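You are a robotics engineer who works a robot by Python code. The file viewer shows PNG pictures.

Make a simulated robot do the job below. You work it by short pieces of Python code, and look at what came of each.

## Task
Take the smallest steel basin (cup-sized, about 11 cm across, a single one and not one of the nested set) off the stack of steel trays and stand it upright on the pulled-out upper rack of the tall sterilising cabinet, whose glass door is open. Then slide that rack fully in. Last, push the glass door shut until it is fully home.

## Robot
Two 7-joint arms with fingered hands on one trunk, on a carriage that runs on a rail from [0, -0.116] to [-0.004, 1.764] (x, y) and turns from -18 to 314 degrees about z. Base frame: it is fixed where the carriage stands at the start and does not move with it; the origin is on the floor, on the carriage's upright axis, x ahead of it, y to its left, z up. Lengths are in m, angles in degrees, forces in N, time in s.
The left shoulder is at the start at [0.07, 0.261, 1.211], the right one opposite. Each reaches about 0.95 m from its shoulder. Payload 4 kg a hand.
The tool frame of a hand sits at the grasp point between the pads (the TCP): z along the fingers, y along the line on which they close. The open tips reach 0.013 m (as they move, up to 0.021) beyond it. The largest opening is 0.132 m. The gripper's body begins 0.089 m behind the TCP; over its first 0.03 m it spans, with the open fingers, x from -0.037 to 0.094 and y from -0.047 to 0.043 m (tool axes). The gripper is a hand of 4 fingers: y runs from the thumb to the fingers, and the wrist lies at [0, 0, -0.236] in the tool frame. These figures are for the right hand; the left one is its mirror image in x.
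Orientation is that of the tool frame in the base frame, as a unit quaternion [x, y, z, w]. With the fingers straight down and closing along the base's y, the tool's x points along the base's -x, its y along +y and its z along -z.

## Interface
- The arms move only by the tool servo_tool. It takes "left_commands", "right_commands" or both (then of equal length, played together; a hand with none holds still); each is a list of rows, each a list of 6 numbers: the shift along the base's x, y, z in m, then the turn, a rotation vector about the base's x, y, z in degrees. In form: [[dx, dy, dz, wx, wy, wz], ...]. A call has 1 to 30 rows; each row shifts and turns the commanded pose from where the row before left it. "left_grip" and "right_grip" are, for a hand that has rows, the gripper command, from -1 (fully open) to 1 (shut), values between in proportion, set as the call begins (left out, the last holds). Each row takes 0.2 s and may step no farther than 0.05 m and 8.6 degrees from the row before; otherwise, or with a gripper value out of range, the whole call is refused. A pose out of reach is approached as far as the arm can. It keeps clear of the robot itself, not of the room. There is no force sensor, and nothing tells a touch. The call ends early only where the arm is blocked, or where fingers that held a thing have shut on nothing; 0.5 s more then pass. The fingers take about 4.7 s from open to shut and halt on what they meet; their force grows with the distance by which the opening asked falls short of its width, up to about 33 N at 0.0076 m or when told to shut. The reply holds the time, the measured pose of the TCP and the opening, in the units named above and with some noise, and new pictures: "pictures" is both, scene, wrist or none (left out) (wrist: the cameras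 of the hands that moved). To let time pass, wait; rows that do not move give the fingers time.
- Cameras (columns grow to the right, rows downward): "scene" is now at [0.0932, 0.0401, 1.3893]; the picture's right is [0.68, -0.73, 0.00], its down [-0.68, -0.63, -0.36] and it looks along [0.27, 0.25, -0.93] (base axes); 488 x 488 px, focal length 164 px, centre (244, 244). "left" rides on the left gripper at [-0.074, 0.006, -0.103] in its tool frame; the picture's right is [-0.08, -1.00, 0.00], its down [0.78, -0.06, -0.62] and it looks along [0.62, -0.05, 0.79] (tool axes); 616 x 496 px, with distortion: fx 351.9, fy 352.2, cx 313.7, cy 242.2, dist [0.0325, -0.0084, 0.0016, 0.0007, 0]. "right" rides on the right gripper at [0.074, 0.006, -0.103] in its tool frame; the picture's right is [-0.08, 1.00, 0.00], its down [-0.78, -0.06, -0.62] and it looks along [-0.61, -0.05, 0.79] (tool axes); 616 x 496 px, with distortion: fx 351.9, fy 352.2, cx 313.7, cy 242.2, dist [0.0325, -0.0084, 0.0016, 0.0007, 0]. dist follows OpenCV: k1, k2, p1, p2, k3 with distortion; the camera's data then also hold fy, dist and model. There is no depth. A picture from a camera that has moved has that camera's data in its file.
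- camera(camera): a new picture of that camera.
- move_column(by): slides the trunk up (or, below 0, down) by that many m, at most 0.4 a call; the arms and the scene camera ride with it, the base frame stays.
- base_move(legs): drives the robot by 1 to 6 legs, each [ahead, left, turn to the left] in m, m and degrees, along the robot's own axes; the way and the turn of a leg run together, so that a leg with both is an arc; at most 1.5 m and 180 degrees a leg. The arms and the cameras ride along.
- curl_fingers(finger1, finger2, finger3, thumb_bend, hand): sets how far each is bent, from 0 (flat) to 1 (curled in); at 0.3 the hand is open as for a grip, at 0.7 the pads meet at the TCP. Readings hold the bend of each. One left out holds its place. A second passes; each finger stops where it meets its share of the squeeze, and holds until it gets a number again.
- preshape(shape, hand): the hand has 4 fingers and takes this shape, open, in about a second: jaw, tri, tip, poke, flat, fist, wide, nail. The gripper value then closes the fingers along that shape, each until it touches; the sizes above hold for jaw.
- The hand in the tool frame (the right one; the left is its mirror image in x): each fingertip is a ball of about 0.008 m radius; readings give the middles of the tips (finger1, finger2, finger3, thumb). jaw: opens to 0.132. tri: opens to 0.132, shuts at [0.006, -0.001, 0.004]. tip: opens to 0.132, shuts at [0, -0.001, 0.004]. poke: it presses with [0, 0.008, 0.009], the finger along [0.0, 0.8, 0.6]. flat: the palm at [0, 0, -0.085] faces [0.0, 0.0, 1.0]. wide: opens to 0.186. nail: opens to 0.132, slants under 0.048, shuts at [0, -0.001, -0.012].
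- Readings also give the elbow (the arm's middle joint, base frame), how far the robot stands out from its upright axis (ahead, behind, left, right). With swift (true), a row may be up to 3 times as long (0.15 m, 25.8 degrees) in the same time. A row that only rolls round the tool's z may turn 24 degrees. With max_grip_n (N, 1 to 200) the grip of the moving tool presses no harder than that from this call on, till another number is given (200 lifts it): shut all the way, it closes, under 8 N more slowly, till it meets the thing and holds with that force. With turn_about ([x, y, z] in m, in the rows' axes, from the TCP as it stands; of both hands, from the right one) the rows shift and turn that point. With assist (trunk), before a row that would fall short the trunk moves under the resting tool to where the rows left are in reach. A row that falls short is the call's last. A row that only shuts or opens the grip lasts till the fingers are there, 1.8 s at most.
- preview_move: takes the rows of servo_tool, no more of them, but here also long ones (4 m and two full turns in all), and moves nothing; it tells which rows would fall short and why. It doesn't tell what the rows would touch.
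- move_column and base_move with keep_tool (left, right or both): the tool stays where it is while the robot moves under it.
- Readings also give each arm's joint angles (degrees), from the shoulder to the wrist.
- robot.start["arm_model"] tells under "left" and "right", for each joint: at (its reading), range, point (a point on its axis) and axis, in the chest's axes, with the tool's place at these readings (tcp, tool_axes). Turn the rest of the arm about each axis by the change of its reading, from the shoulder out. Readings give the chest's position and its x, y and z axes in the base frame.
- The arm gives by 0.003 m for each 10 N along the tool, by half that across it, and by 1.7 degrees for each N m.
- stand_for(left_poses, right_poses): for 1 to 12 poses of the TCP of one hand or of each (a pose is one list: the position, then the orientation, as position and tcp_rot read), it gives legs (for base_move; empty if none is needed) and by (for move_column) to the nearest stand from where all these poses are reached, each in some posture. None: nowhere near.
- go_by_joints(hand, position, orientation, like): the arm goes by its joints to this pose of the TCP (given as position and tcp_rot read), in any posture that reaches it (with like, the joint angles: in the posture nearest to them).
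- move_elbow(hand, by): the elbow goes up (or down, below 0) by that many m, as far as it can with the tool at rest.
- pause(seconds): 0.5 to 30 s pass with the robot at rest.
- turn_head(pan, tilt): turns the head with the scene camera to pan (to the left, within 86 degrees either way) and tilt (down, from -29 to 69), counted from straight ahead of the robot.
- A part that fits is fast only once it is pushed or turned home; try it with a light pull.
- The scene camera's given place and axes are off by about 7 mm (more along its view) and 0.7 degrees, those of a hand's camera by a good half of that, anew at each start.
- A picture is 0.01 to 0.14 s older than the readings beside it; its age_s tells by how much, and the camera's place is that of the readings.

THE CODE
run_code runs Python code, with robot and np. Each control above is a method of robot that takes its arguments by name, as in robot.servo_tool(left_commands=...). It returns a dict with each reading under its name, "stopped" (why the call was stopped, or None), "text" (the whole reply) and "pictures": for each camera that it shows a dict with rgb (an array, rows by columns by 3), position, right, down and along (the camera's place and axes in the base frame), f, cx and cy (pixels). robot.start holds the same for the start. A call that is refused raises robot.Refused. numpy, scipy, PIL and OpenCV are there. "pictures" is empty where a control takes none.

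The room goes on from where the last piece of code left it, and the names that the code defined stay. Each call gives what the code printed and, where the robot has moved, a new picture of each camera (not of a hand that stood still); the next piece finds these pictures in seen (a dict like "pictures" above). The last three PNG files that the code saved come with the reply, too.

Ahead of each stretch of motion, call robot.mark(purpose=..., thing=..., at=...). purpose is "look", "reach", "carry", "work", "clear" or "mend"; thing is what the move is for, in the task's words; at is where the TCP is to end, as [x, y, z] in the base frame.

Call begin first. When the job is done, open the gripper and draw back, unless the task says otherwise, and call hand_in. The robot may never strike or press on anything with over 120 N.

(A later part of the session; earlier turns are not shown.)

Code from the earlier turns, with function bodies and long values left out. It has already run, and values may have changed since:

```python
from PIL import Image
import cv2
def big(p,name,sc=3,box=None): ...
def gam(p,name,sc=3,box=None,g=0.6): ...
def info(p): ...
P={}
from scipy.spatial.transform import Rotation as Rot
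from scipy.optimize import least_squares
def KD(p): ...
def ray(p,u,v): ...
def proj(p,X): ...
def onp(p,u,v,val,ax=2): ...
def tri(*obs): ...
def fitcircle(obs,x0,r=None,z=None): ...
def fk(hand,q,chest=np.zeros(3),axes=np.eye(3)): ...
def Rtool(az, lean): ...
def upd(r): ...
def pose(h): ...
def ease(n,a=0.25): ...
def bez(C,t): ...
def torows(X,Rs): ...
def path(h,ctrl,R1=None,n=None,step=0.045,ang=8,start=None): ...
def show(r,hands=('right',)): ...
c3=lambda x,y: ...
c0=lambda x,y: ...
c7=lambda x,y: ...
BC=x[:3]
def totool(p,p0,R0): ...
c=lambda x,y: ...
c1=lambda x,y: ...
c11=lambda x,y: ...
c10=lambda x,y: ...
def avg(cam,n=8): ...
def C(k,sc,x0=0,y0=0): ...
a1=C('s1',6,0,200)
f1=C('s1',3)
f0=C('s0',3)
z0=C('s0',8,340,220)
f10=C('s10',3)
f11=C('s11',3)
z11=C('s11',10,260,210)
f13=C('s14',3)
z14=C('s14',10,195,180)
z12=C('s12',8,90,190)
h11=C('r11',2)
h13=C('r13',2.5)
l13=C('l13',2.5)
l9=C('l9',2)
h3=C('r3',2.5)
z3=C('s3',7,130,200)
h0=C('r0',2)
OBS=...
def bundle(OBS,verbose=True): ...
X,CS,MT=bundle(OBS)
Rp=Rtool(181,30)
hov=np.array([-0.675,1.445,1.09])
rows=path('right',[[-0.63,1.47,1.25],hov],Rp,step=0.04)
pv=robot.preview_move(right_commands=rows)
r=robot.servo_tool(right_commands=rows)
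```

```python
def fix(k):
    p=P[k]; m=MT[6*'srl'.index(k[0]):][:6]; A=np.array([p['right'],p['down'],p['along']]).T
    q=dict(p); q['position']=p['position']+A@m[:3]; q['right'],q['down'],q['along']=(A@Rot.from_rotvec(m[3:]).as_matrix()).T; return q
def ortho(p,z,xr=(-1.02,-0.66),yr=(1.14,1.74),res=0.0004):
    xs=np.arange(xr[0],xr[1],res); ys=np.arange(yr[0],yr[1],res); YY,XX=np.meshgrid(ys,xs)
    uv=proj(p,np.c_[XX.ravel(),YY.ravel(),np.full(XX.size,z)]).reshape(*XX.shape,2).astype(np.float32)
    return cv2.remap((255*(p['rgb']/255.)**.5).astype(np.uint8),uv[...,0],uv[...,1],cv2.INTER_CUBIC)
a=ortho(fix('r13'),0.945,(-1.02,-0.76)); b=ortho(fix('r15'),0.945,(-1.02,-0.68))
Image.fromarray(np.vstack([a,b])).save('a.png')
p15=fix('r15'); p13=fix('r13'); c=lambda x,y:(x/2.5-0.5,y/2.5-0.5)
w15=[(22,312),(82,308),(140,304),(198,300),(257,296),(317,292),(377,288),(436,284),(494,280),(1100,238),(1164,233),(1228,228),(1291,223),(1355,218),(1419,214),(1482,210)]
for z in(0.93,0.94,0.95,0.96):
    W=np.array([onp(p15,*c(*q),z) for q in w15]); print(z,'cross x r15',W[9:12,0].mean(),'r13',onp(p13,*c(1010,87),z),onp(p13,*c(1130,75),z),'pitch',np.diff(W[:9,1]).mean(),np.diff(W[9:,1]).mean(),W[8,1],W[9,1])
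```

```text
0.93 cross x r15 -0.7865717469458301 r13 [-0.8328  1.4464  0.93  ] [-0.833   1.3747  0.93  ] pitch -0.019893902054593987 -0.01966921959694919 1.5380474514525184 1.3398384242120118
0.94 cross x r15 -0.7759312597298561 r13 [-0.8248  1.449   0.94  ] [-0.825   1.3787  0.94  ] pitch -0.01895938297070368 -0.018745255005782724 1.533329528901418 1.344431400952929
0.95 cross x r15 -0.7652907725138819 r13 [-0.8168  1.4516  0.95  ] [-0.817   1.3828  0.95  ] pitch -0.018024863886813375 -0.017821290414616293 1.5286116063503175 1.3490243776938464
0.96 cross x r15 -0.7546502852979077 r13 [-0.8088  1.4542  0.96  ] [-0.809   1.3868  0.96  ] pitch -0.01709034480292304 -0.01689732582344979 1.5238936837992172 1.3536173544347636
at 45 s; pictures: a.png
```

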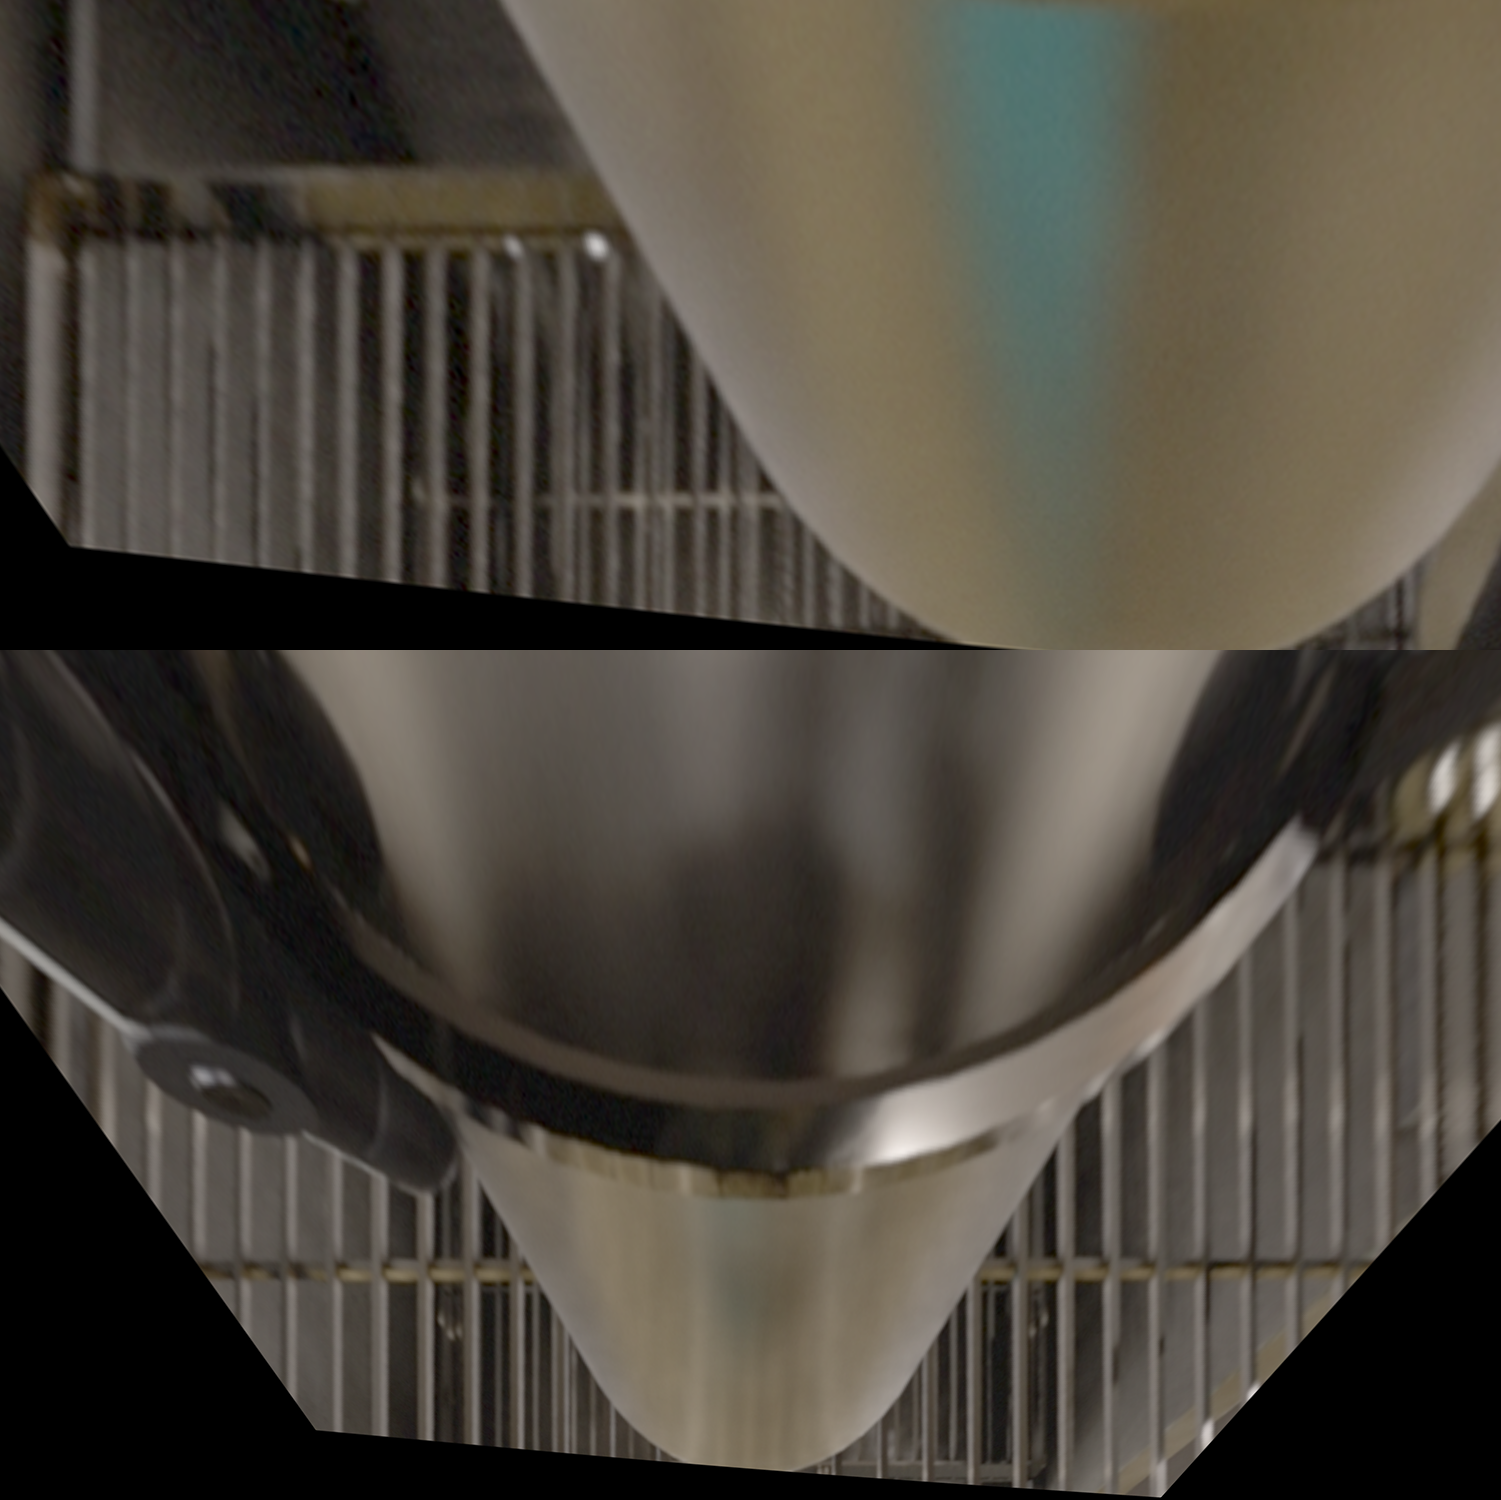

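```python
p3=P['r3']; B3=np.array([0.584,-0.6539,0.6001])
sil=[(265,600),(300,450),(325,345),(360,275),(400,210),(450,155),(500,118),(560,92),(645,80),(720,88),(790,112),(850,145),(910,200),(950,250),(980,295),(1020,410),(1070,565)]
for h in np.arange(0.06,0.101,0.004):
    d=[np.linalg.norm((onp(p3,*c7(*q),B3[2]-h)-B3)[:2]) for q in sil]; print(round(h,3),np.round(np.array(d)*1000,1))
# rim pose in hand
def fitrim(p,pts,x0,r=0.053):
    def res(x):
        Rr=Rot.from_rotvec([x[3],x[4],0]); n=Rr.apply([0,0,1]); t=np.linspace(0,2*np.pi,1440)
        Cc=proj(p,x[:3]+Rr.apply(np.c_[r*np.cos(t),r*np.sin(t),0*t])); out=[]
        for q in pts:
            i=np.linalg.norm(Cc-q,axis=1).argmin(); tg=Cc[(i+1)%1439]-Cc[i-1 if i else 1438]; nn=np.array([-tg[1],tg[0]])/np.linalg.norm(tg); out.append((np.array(q)-Cc[i])@nn)
        return np.array(out)
    f=least_squares(res,np.r_[x0,0.001,0.001],x_scale=0.01); return f.x[:3],np.degrees(f.x[3:]),np.round(f.fun,1)
c=lambda x,y:(x/2.5-0.5,y/2.5-0.5)
pts=[c(*q) for q in [(402,580),(425,510),(500,462),(600,426),(720,405),(850,399),(980,407),(1090,431),(1170,470),(1211,550),(1175,615),(1070,682),(950,715),(800,731),(650,724),(540,703),(465,672)]]
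print('in hand',fitrim(P['r15'],pts,[-0.672,1.446,1.103]), pose('right')[0])
c=lambda x,y:(x/2-0.5,y/2-0.5)
pts=[c(*q) for q in [(314,470),(345,415),(420,370),(530,337),(650,320),(760,319),(870,337),(950,375),(983,435),(940,490),(850,538),(730,568),(600,580),(480,569),(380,539)]]
print('standing',fitrim(P['r5'],pts,BC))
print('sticker',tri((P['r3'],*c7(1112,497)),(P['r7'],788/2,41/2)))
print('glint',tri((P['r3'],*c7(205,505)),(P['r4'],140+298/4-.5,278/4-.5),(P['r5'],380/2-.5,212/2-.5)))
print('glint',tri((P['r3'],*c7(1298,352)),(P['r4'],140+1178/4-.5,152/4-.5),(P['r5'],960/2-.5,104/2-.5)))
```

```text
0.06 [53.4 44.2 43.9 44.5 46.3 48.1 49.5 50.2 50.3 49.7 48.5 47.3 45.1 43.5
 42.6 41.1 48.9]
0.064 [55.4 44.4 43.  43.  44.3 45.8 46.9 47.6 47.5 46.9 45.8 44.7 42.9 41.7
 41.2 40.9 50.6]
0.068 [57.5 45.  42.4 41.6 42.4 43.5 44.4 44.9 44.7 44.2 43.2 42.2 40.7 40.
 39.9 40.9 52.5]
0.072 [59.9 45.8 42.  40.4 40.6 41.3 41.9 42.2 42.  41.4 40.5 39.8 38.7 38.4
 38.9 41.3 54.6]
0.076 [62.4 46.9 41.9 39.5 39.  39.1 39.5 39.6 39.2 38.6 37.9 37.5 36.9 37.1
 38.1 41.9 56.9]
0.08 [65.  48.2 42.  38.8 37.5 37.1 37.1 36.9 36.4 35.9 35.3 35.2 35.2 36.
 37.6 42.8 59.3]
0.084 [67.8 49.8 42.4 38.3 36.3 35.2 34.8 34.4 33.6 33.1 32.8 33.  33.7 35.2
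 37.4 44.  61.9]
0.088 [70.7 51.5 43.1 38.1 35.2 33.5 32.6 31.8 30.9 30.4 30.3 31.  32.4 34.6
 37.4 45.4 64.7]
0.092 [73.7 53.5 44.  38.2 34.5 31.9 30.5 29.3 28.1 27.6 27.9 29.1 31.3 34.3
 37.7 47.  67.5]
0.096 [76.8 55.5 45.1 38.6 33.9 30.6 28.6 26.9 25.3 24.9 25.5 27.4 30.5 34.2
 38.3 48.8 70.4]
0.1 [79.9 57.8 46.5 39.2 33.7 29.5 26.8 24.5 22.5 22.2 23.3 25.9 30.  34.5
 39.1 50.8 73.5]
in hand (array([-0.6772,  1.44  ,  1.1   ]), array([0.1191, 1.9542]), array([-2. ,  2.1,  0.8,  0.2, -0.8, -1.6, -0.7,  0.6,  1.5, -0.4, -1. ,
        0.7,  0.3, -0.1, -0.3,  0.5,  0.7])) [-0.6746  1.4457  1.091 ]
standing (array([ 0.5851, -0.6553,  0.5968]), array([-0.5521,  0.4512]), array([ 0.7, -0.1, -0.2, -0.5, -0.1,  0.5,  0.4, -0.6,  0.5, -0.9,  0.2,
        0.3,  0.9, -0.3, -1.1]))
sticker (array([ 0.6784, -0.6462,  0.4678]), [[0.7, 0.6], [-0.9, -0.9]])
glint (array([ 0.5714, -0.7316,  0.4945]), [[-0.4, -0.1], [0.4, -0.5], [0.3, 0.6]])
glint (array([ 0.6534, -0.6031,  0.4912]), [[0.5, -2.0], [1.4, -4.7], [-3.4, 9.6]])
at 45 s; pictures: none, as the robot has not moved
```

```python
def ortho2(p,z,xr,yr,res,g=1.0):
    xs=np.arange(xr[0],xr[1],res); ys=np.arange(yr[0],yr[1],res); YY,XX=np.meshgrid(ys,xs)
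    uv=proj(p,np.c_[XX.ravel(),YY.ravel(),np.full(XX.size,z)]).reshape(*XX.shape,2).astype(np.float32)
    return cv2.remap((255*(p['rgb']/255.)**g).astype(np.uint8),uv[...,0],uv[...,1],cv2.INTER_CUBIC)
T=[ortho2(P[k],0.51,(0.46,0.76),(-0.82,-0.52),0.0004,1.6)[:750,:750] for k in('r3','r4','r5','r7')]
Image.fromarray(np.vstack([np.hstack(T[:2]),np.hstack(T[2:])])).save('a.png')
gam(P['r4'],'b.png',12,(250,60,380,120),0.6)
```

```text
at 45 s; pictures: a.png, b.png
```

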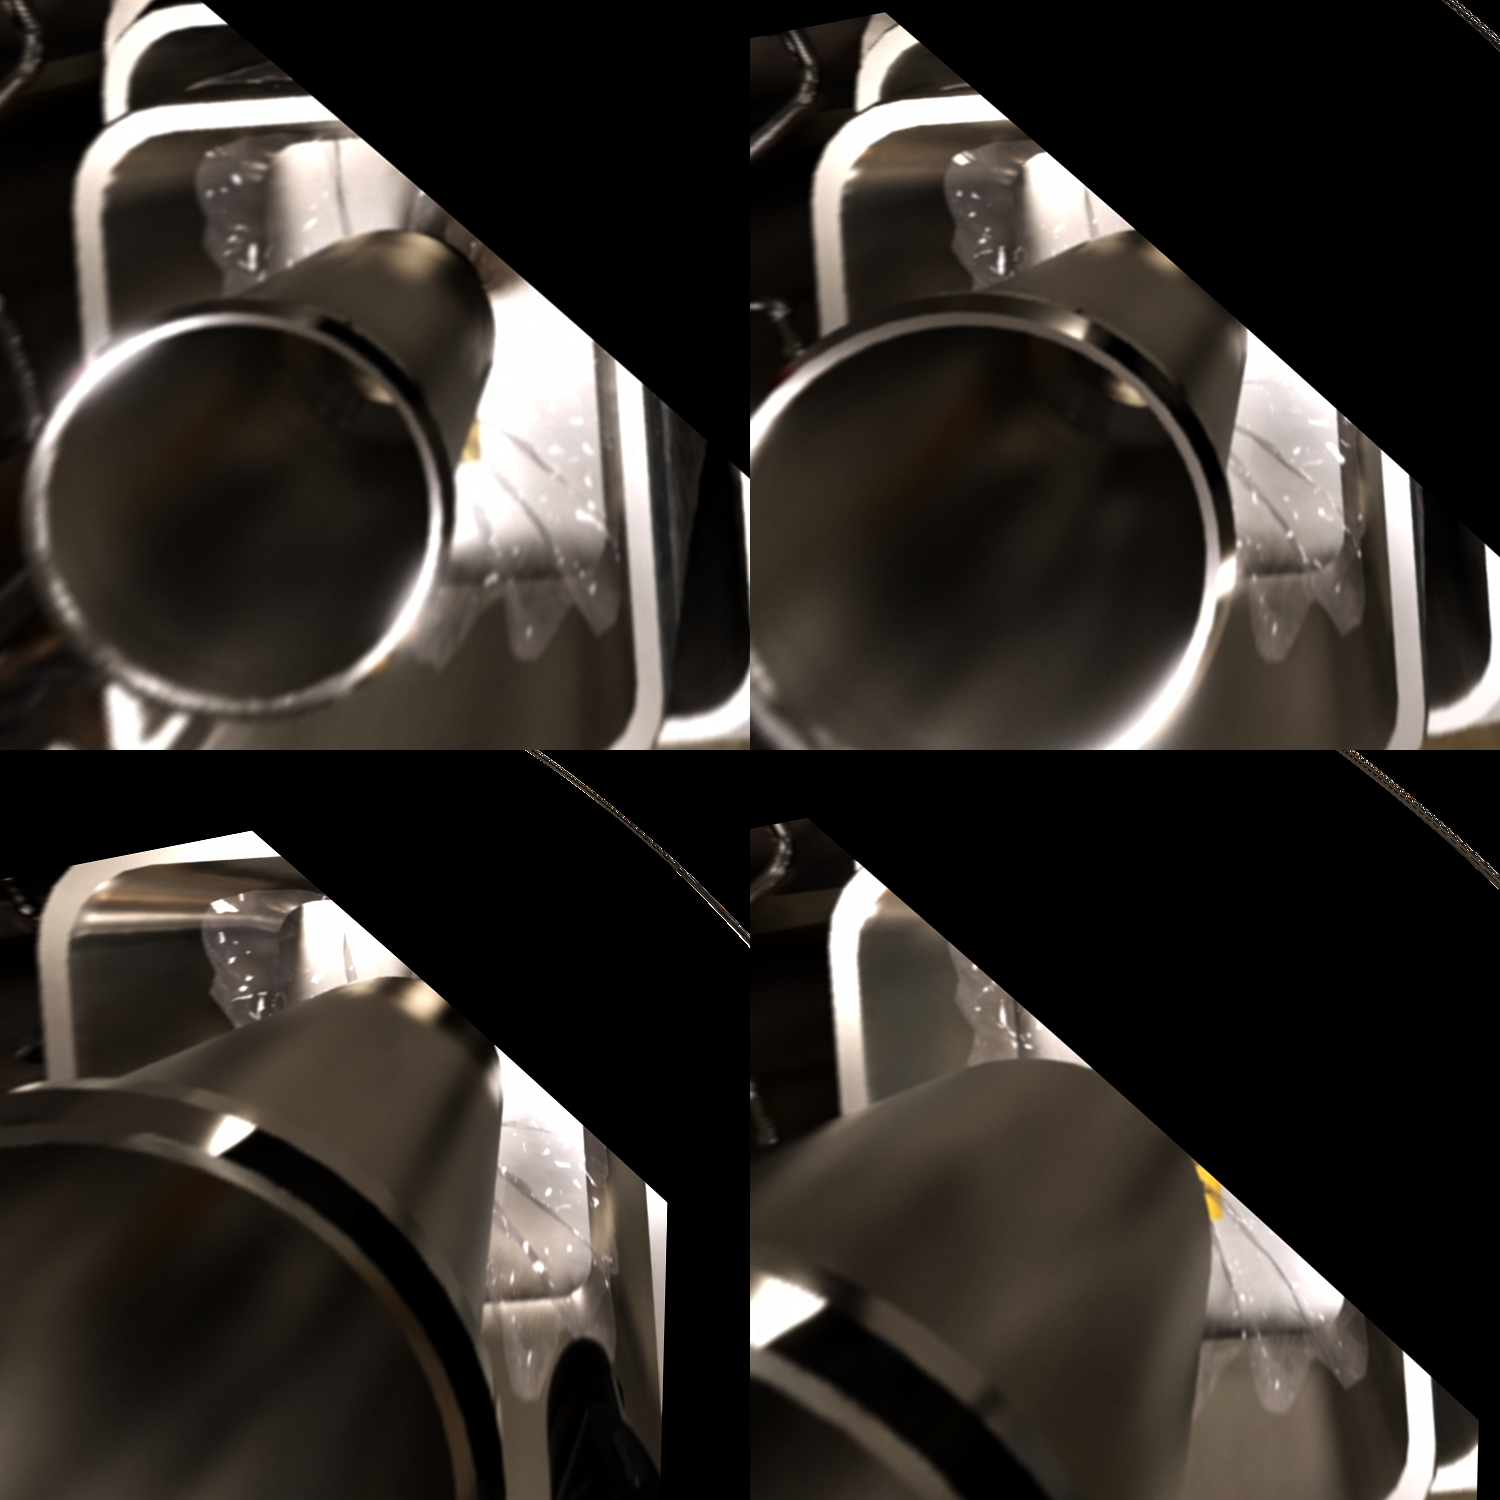

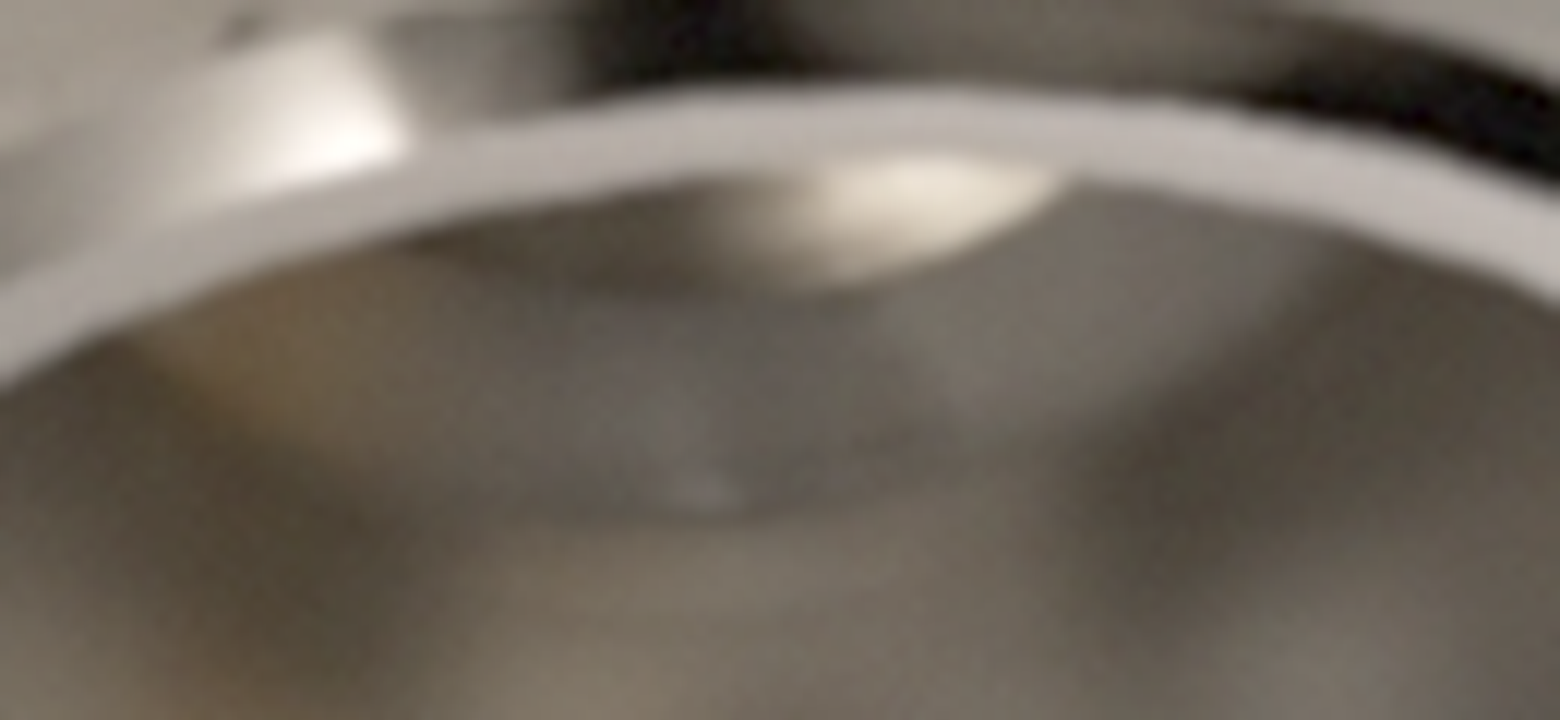

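```python
p0,R0=pose('right'); Rp=Rot.from_rotvec([0.4,-1.8,0],degrees=True)*R0
tgt=np.array([-0.679,1.449,1.040])
robot.mark(purpose='carry',thing='smallest steel basin',at=[-0.679,1.449,1.034])
r=robot.servo_tool(right_commands=path('right',[[-0.679,1.449,1.06],tgt],Rp,n=6)); show(r)
P['r16']=avg('right',4)
a=ortho(fix('r15'),0.9587,(-0.95,-0.66)); b=ortho(fix('r16'),0.9587,(-0.95,-0.62))
Image.fromarray(np.vstack([a,b])).save('a.png')
def shift(k1,k2,box):
    f=lambda k:(P[k]['rgb'].mean(2)[box[1]:box[3],box[0]:box[2]]/255.).astype(np.float32)**.5
    W=np.eye(2,3,dtype=np.float32)
    try: cc,W=cv2.findTransformECC(f(k1),f(k2),W,cv2.MOTION_TRANSLATION); return np.round(W[:,2],2),round(cc,3)
    except Exception as e: return None
print('near rim',shift('r15','r16',(260,125,400,175)),'far rim',shift('r15','r16',(240,275,380,305)))
gam(P['r16'],'b.png',2.5,None,0.5)
```

```text
stopped: None t 46.4
  right position [-0.6794, 1.4473, 1.041]
  right tcp_rot [0.969, 0.01, -0.246, 0.0]
  right opening 0.0904
  right bend [0.44, 0.43, 0.43, 0.42]
  right fingertips [[0.0227, 0.051, 0.0052], [-0.0001, 0.0528, 0.0066], [-0.0223, 0.0518, 0.0056], [-0.0002, -0.0578, 0.0034]]
  right joint angles [78.4, 24.5, -112.7, 96.0, 43.2, -61.0, 0.5]
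  right elbow [-0.4112, 1.7315, 1.3666]
  robot x, y, heading [-0.0048, 1.3387, 179.5]
  chest position [-0.0033, 1.3379, 1.4498]
  stands out [0.71, 0.219, 1.666, 0.635]
right noise 1.2996804406316644 [0. 0. 0.]
near rim (array([-0.69, -0.56], dtype=float32), 0.904) far rim (array([-0.13, -0.12], dtype=float32), 0.929)
at 46 s; pictures: scene, right, a.png, b.png
```

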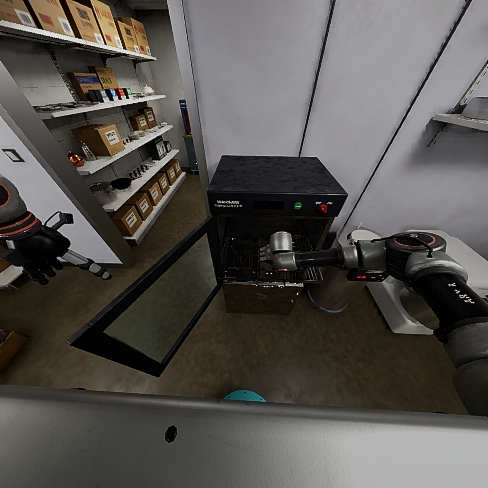

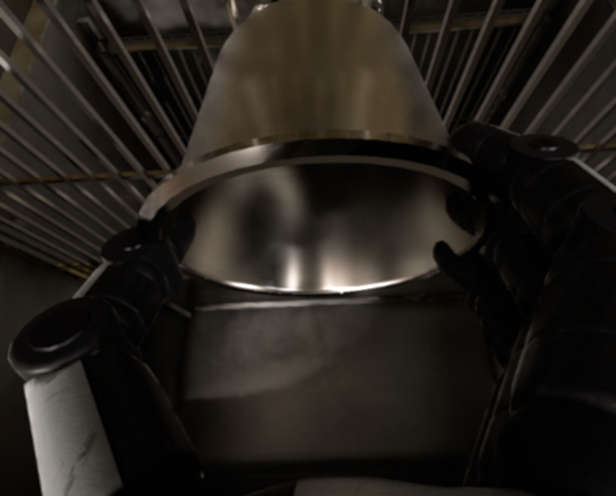

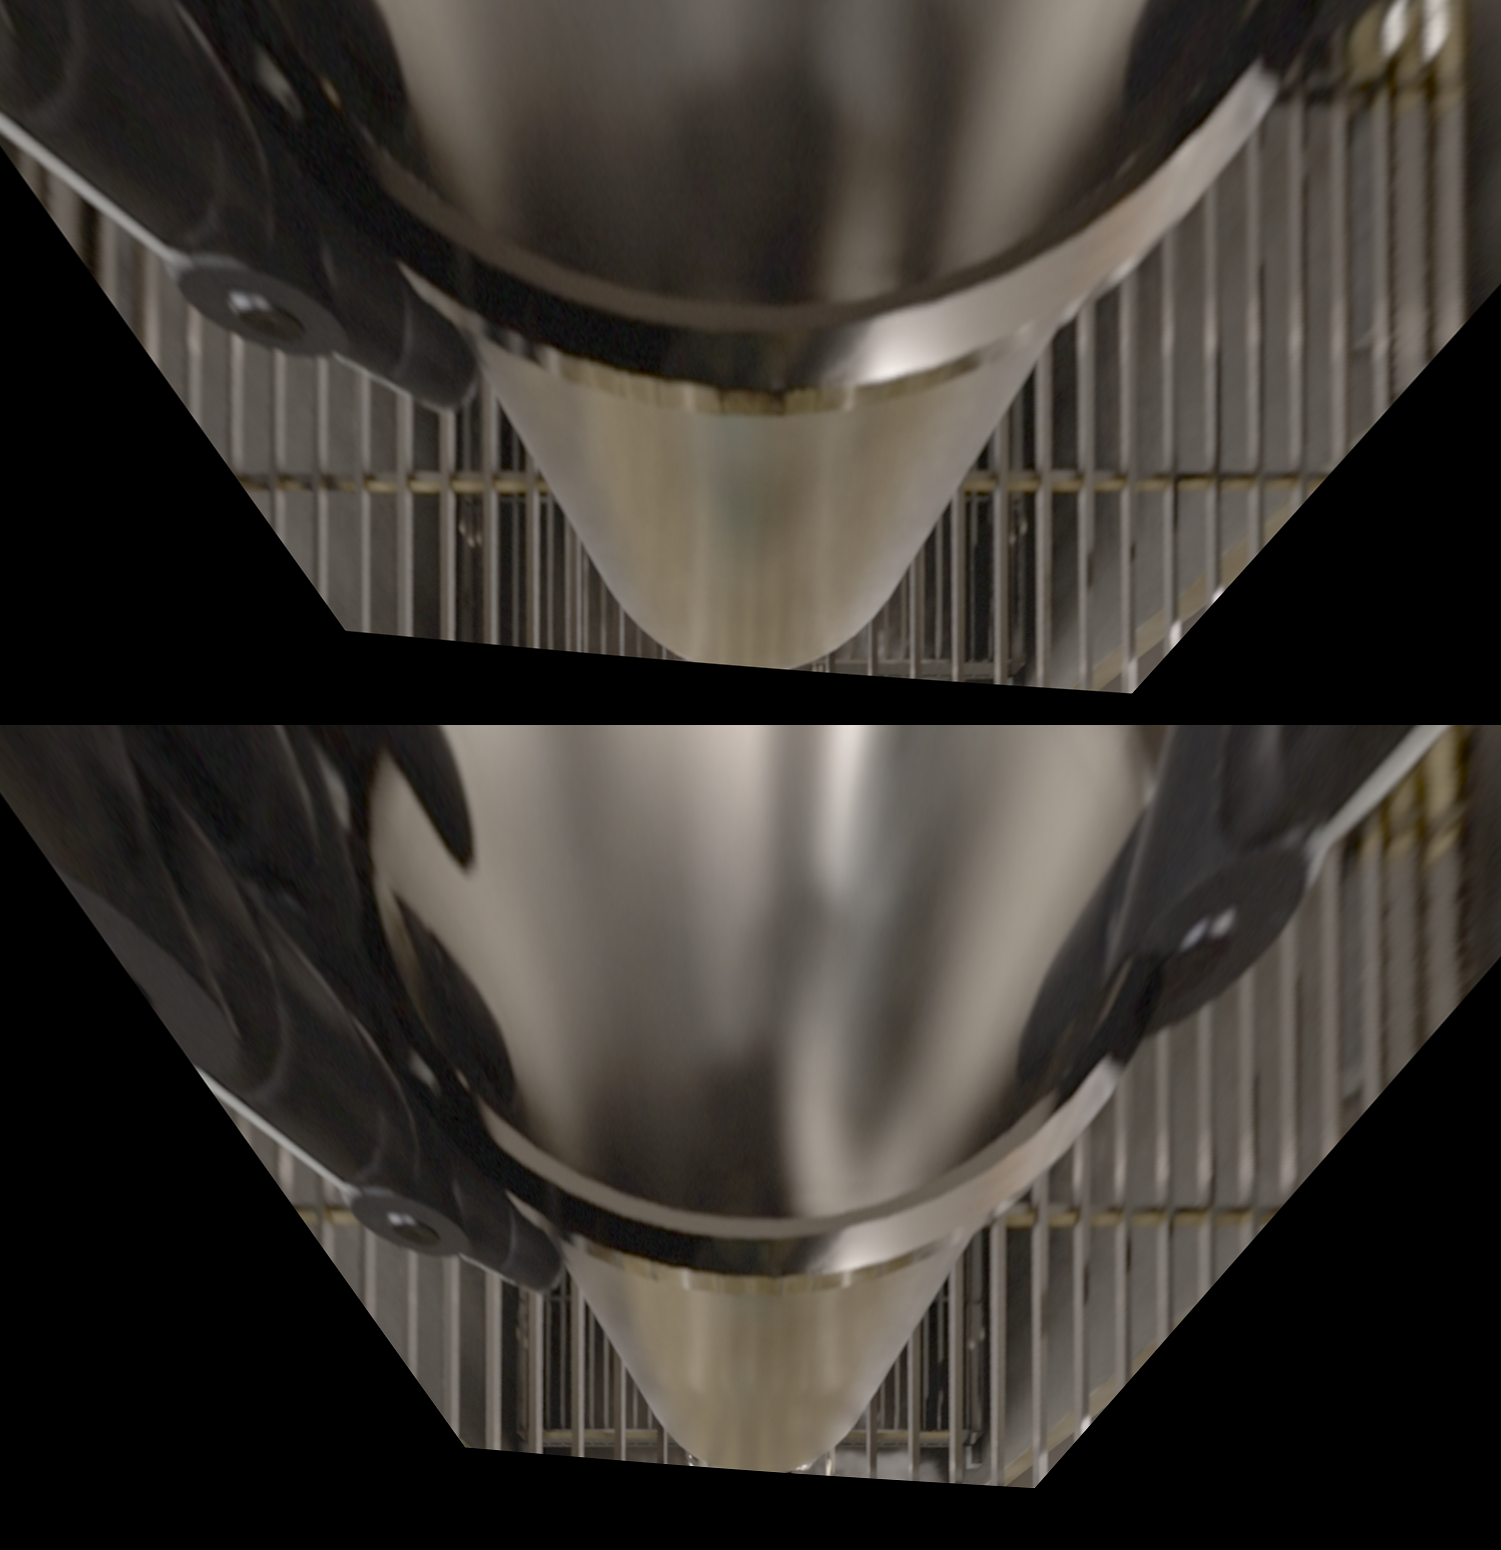

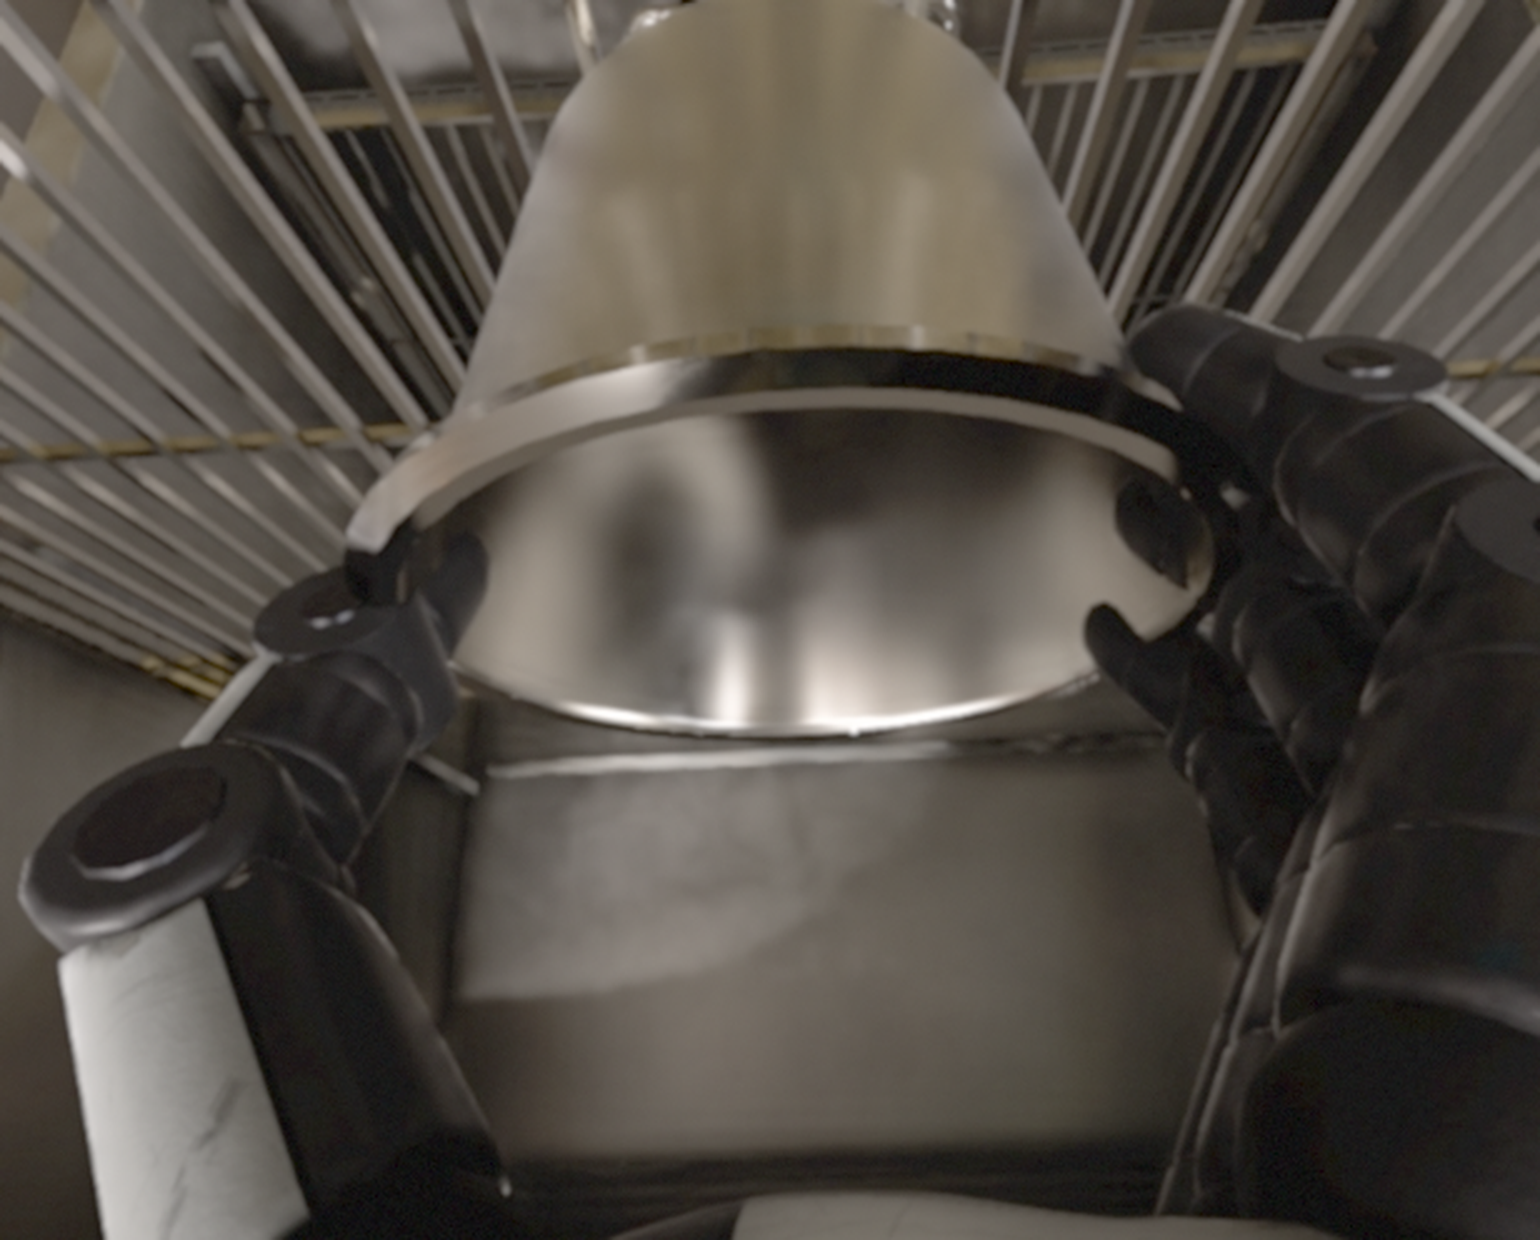

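```python
def prof(p,z,xr,yr,res=0.0002):
    xs=np.arange(xr[0],xr[1],0.001); ys=np.arange(yr[0],yr[1],res); YY,XX=np.meshgrid(ys,xs); YY=YY+(XX+0.76)*0.015
    uv=proj(p,np.c_[XX.ravel(),YY.ravel(),np.full(XX.size,z)]).reshape(*XX.shape,2).astype(np.float32)
    return ys,cv2.remap(((p['rgb'].mean(2)/255.)**.5).astype(np.float32),uv[...,0],uv[...,1],cv2.INTER_CUBIC).mean(0)
from scipy.signal import find_peaks
from scipy.ndimage import gaussian_filter1d as gf
def peaks(k,xr,yr,z=0.9587):
    ys,v=prof(fix(k),z,xr,yr); v=gf(v,7)-gf(v,30); i,_=find_peaks(v,distance=65,height=0.005); return ys[i]
D={}
for k,regs in {'r13':[((-0.89,-0.82),(1.195,1.38))],'r15':[((-0.77,-0.745),(1.245,1.345)),((-0.79,-0.765),(1.55,1.67))],'r16':[((-0.735,-0.71),(1.30,1.345)),((-0.70,-0.68),(1.348,1.38)),((-0.745,-0.71),(1.535,1.61)),((-0.80,-0.77),(1.612,1.66))]}.items():
    D[k]=np.concatenate([peaks(k,*g) for g in regs]); n=np.round((D[k]-1.4388)/0.01695); co=np.polyfit(n,D[k],1); h=fix(k)['position'][2]
    print(k,n,np.round((D[k]-np.polyval(co,n))*1000,1),co,'camz',h,'ang pitch',co[0]/(h-0.9587))
    D[k+'a']=(h,(h-0.9587)/co[0])
for a,b in(('r13','r15'),('r13','r16'),('r15','r16')):
    (h1,m1),(h2,m2)=D[a+'a'],D[b+'a']; pit=(h1-h2)/(m1-m2); print(a,b,'pitch',pit,'z',h1-m1*pit)
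```

```text
r13 [-14. -13. -12. -11. -10.  -9.  -8.  -7.  -6.  -5.  -4.] [ 0.1  0.5  0.3 -0.1 -0.5 -0.9 -0.2 -0.  -0.   0.6  0.2] [0.0168 1.441 ] camz 1.423678730598579 ang pitch 0.03611113366259097
r15 [-11. -10.  -9.  -8.  -7.  -6.   7.   8.   9.  10.  11.  12.  13.] [ 0.3  0.2  0.1 -0.6 -0.4  0.1  0.4  0.5  0.2 -0.3 -0.4 -0.1 -0. ] [0.0169 1.438 ] camz 1.1428784997281969 ang pitch 0.09183963981864071
r16 [-8. -7. -6. -5. -4.  6.  7.  8.  9. 10. 11. 12. 13.] [ 0.4  0.1 -0.2 -0.1  0.   0.4 -0.3 -0.6 -0.7 -0.6  0.5  0.4  0.5] [0.0167 1.4376] camz 1.0943799290771214 ang pitch 0.12306988995983313
r13 r15 pitch 0.016710573443150335 z 0.9609246780870259
r13 r16 pitch 0.016829443888254053 z 0.9576328832014263
r15 r16 pitch 0.017552357691648233 z 0.9517588728839546
at 46 s; pictures: none, as the robot has not moved
```

```python
robot.mark(purpose='carry',thing='smallest steel basin',at=[-0.679,1.448,1.031])
r=robot.servo_tool(right_commands=[[0,0,-0.003,0,0,0],[0,0,-0.003,0,0,0],[0,0,-0.0025,0,0,0],[0,0,-0.0015,0,0,0]]); show(r)
P['r17']=avg('right',4)
print('near rim',shift('r16','r17',(260,125,400,175)),'far rim',shift('r16','r17',(240,275,380,297)),'bottom',shift('r16','r17',(205,20,250,80)))
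k='r17'; d=np.concatenate([peaks(k,*g) for g in [((-0.725,-0.705),(1.315,1.345)),((-0.70,-0.68),(1.348,1.38)),((-0.745,-0.71),(1.535,1.61)),((-0.80,-0.77),(1.612,1.66))]]); n=np.round((d-1.4388)/0.01695); co=np.polyfit(n,d,1); h=fix(k)['position'][2]; print(co,h,'height over wires',(h-0.9587)/co[0]*0.0169,'before',D['r16a'][1]*0.0169)
gam(P['r17'],'b.png',2.5,None,0.5)
```

```text
stopped: None t 47.8
  right position [-0.6795, 1.4474, 1.0376]
  right tcp_rot [0.969, 0.012, -0.246, -0.003]
  right opening 0.0902
  right bend [0.44, 0.43, 0.44, 0.42]
  right fingertips [[0.0227, 0.051, 0.0052], [-0.0001, 0.0528, 0.0066], [-0.0223, 0.0518, 0.0056], [0.0004, -0.0569, 0.0022]]
  right joint angles [78.1, 24.0, -112.7, 95.2, 43.3, -61.1, 0.1]
  right elbow [-0.41, 1.7299, 1.3644]
  robot x, y, heading [-0.0048, 1.3387, 179.5]
  chest position [-0.0018, 1.3395, 1.4507]
  stands out [0.71, 0.218, 1.666, 0.635]
right noise 1.1161341898288288 [0. 0. 0.]
near rim (array([-3.14,  8.02], dtype=float32), 0.981) far rim (array([0.24, 3.15], dtype=float32), 0.983) bottom (array([-0.06,  2.06], dtype=float32), 0.962)
[0.0169 1.4383] 1.0930777598859265 height over wires 0.13430833280927548 before 0.1373203470443967
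at 48 s; pictures: scene, b.png
```

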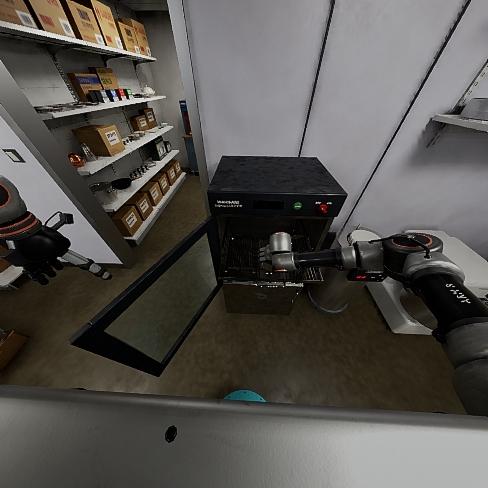

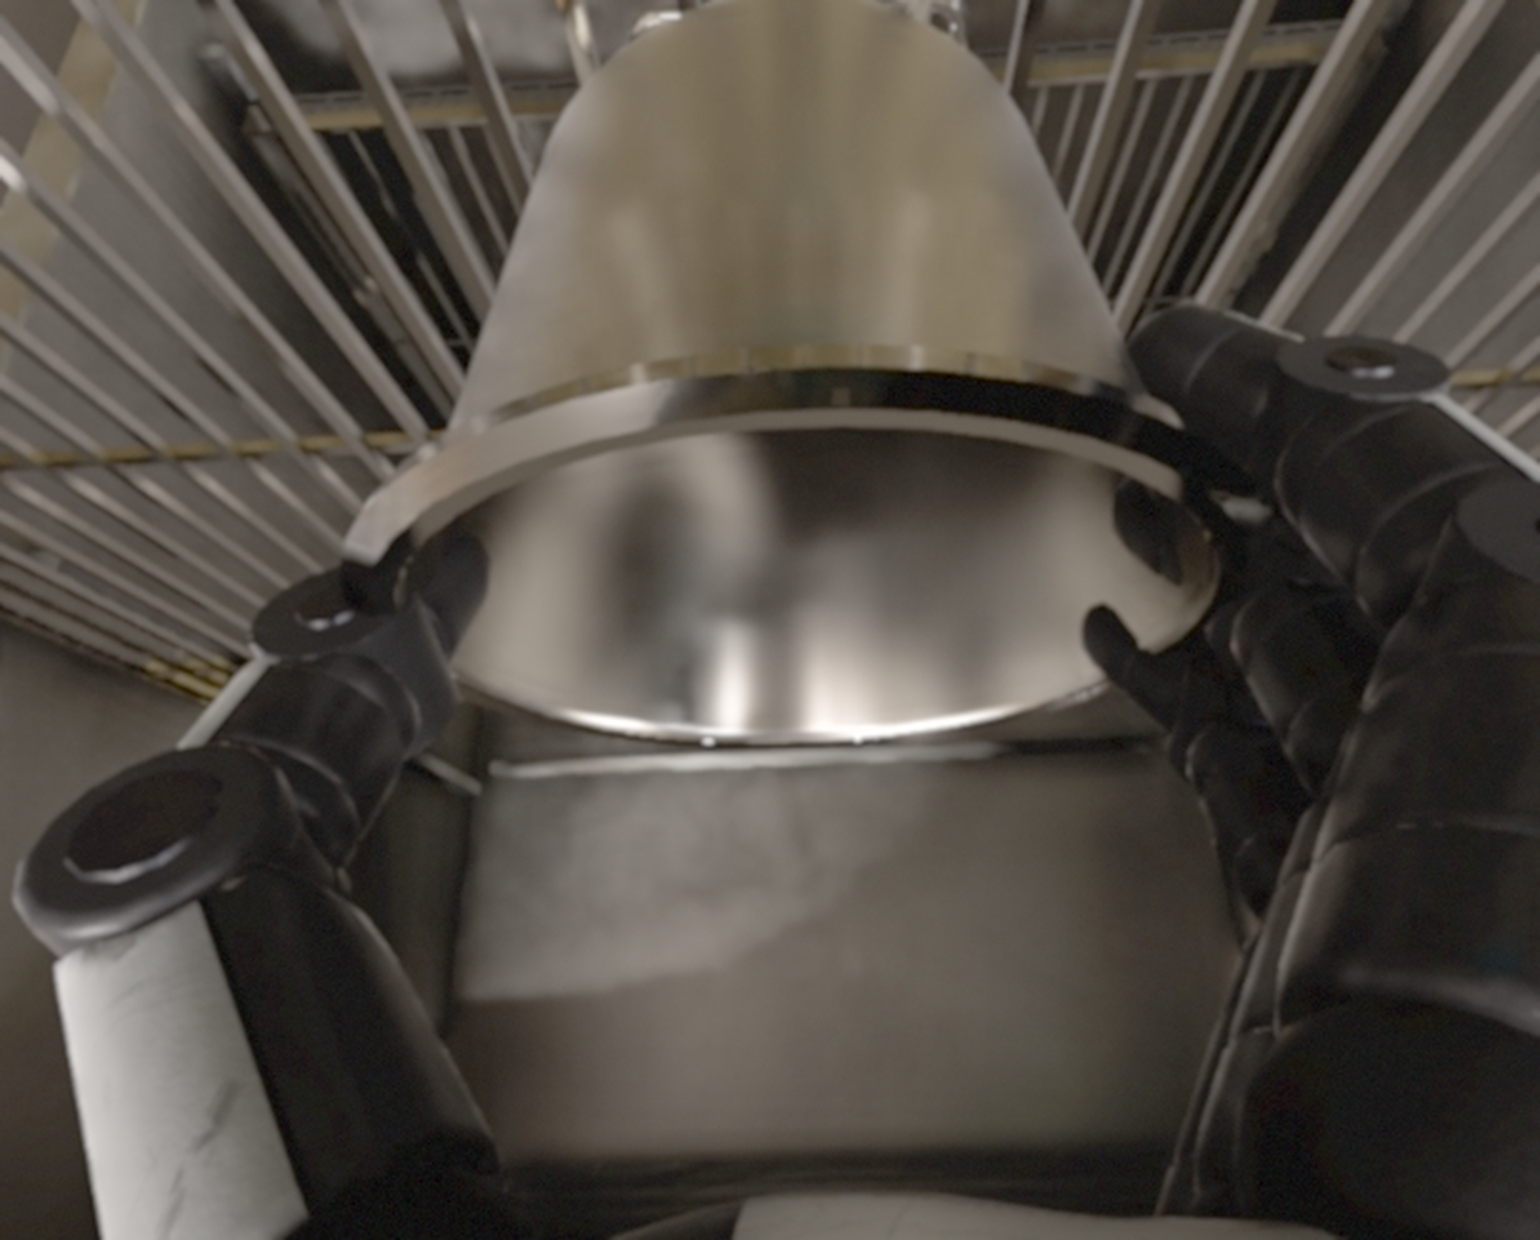

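```python
robot.mark(purpose='clear',thing='smallest steel basin',at=[-0.679,1.447,1.038])
r=robot.servo_tool(right_commands=[[0,0,0.006,0,0,0],[0]*6,[0]*6,[0]*6,[0]*6,[0]*6],right_grip=-1); show(r)
P['r18']=avg('right',3); gam(P['r18'],'b.png',2,None,0.5)
c=lambda x,y:(x/2.5-0.5,y/2.5-0.5)
for z in(0.70,0.72,0.74,0.76,0.78): print(z,onp(fix('r16'),*c(1170,62),z),onp(fix('r15'),*c(450,32),z),onp(fix('s14'),*z14(940,900)[1:],z))
```

```text
stopped: None t 49.2
  right position [-0.6803, 1.4461, 1.0358]
  right tcp_rot [0.97, 0.01, -0.244, -0.002]
  right opening 0.1317
  right bend [0.3, 0.3, 0.3, 0.3]
  right fingertips [[0.0226, 0.0739, 0.0046], [-0.0001, 0.0743, 0.006], [-0.0227, 0.0741, 0.0049], [0.0005, -0.0763, 0.0037]]
  right joint angles [77.9, 24.1, -112.6, 95.3, 43.3, -61.1, 0.3]
  right elbow [-0.4123, 1.7255, 1.3625]
  robot x, y, heading [-0.0048, 1.3387, 179.5]
  chest position [-0.0037, 1.3382, 1.449]
  stands out [0.709, 0.219, 1.666, 0.635]
right noise 0.9134353798837214 [0. 0. 0.]
0.7 [-0.8575  1.2602  0.7   ] [-0.8606  1.6063  0.7   ] [-0.855   1.6288  0.7   ]
0.72 [-0.8427  1.2694  0.72  ] [-0.8471  1.5986  0.72  ] [-0.84    1.6227  0.72  ]
0.74 [-0.8279  1.2786  0.74  ] [-0.8335  1.591   0.74  ] [-0.8251  1.6167  0.74  ]
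0.76 [-0.8132  1.2879  0.76  ] [-0.8199  1.5834  0.76  ] [-0.8102  1.6106  0.76  ]
0.78 [-0.7984  1.2971  0.78  ] [-0.8063  1.5758  0.78  ] [-0.7952  1.6045  0.78  ]
at 49 s; pictures: scene, right, b.png
```

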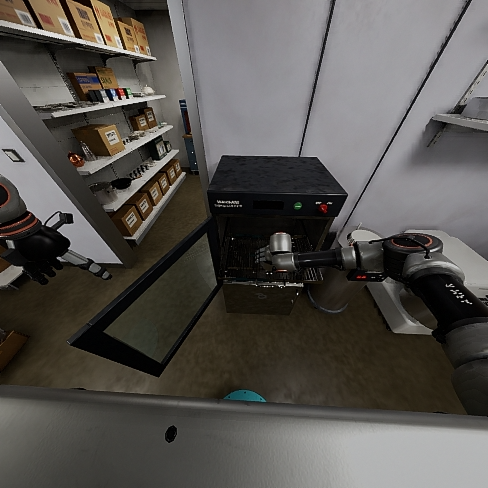

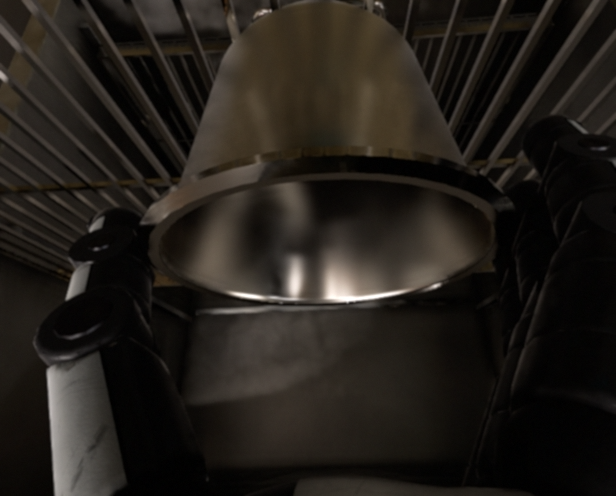

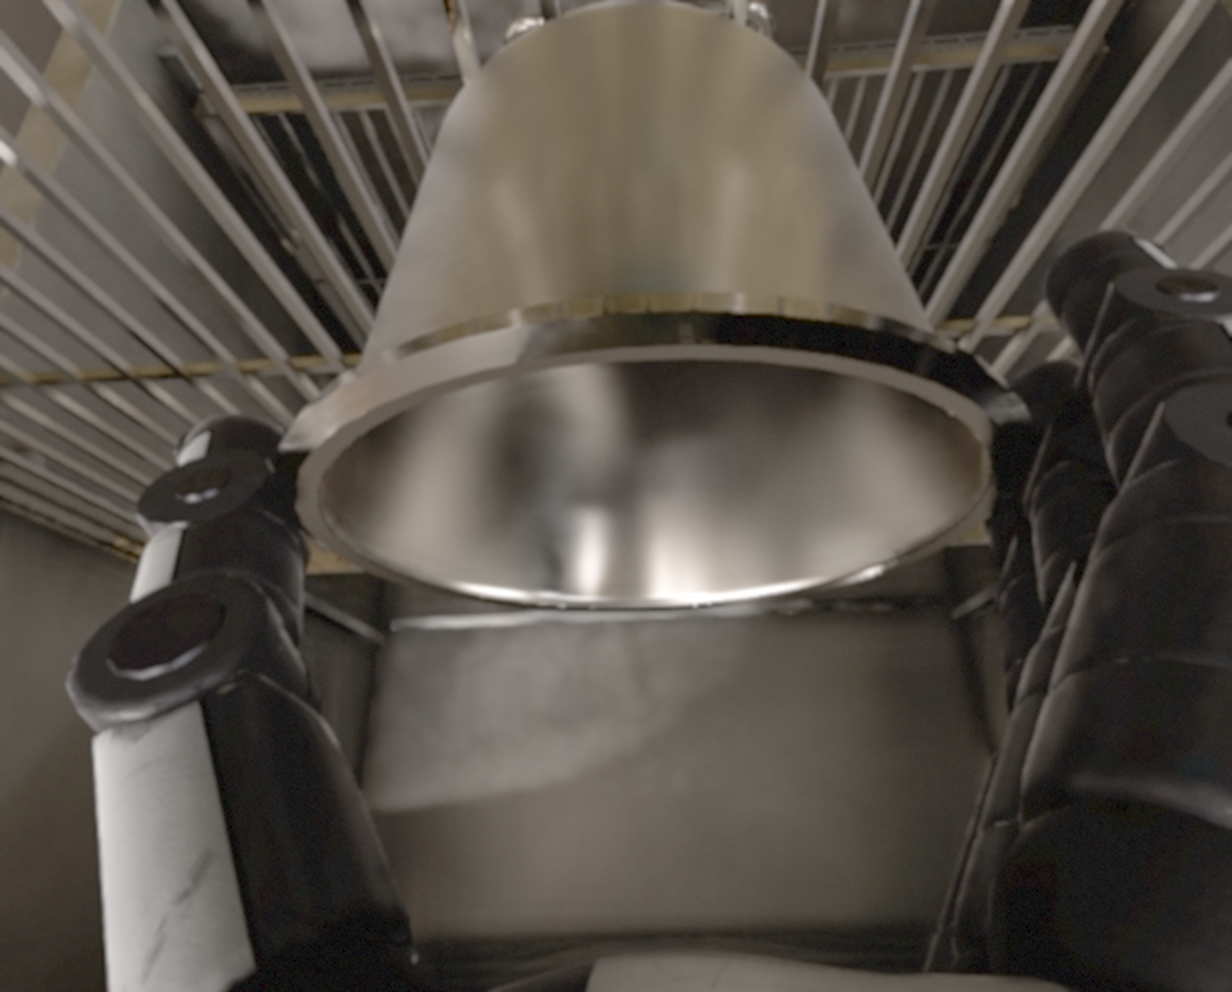

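```python
p0,R0=pose('right'); Rk=Rtool(181,35); pp=np.array([-0.485,1.505,0.975])
ctrl=[p0+[0.025,0,0.075],[-0.54,1.45,1.10],[-0.48,1.505,1.06],pp]
rows=path('right',ctrl,Rk,step=0.033)
Q=p0+np.cumsum(np.array(rows)[:,:3],0); print(Q)
print(robot.preview_move(right_commands=rows)['text'])
```

```text
[[-0.6762  1.4461  1.0457]
 [-0.6628  1.4467  1.0635]
 [-0.6355  1.4492  1.0801]
 [-0.6044  1.4543  1.0862]
 [-0.5732  1.4617  1.0842]
 [-0.5438  1.4713  1.0752]
 [-0.5181  1.4824  1.0594]
 [-0.4984  1.4934  1.0366]
 [-0.4871  1.5018  1.0078]
 [-0.4848  1.5047  0.9857]
 [-0.485   1.505   0.975 ]]
every row is in reach
right fingertips at the last pose, as now bent (base frame): [[-0.467, 1.433, 0.958], [-0.486, 1.432, 0.97], [-0.504, 1.432, 0.984], [-0.488, 1.582, 0.971]]
at 49 s; pictures: scene
```

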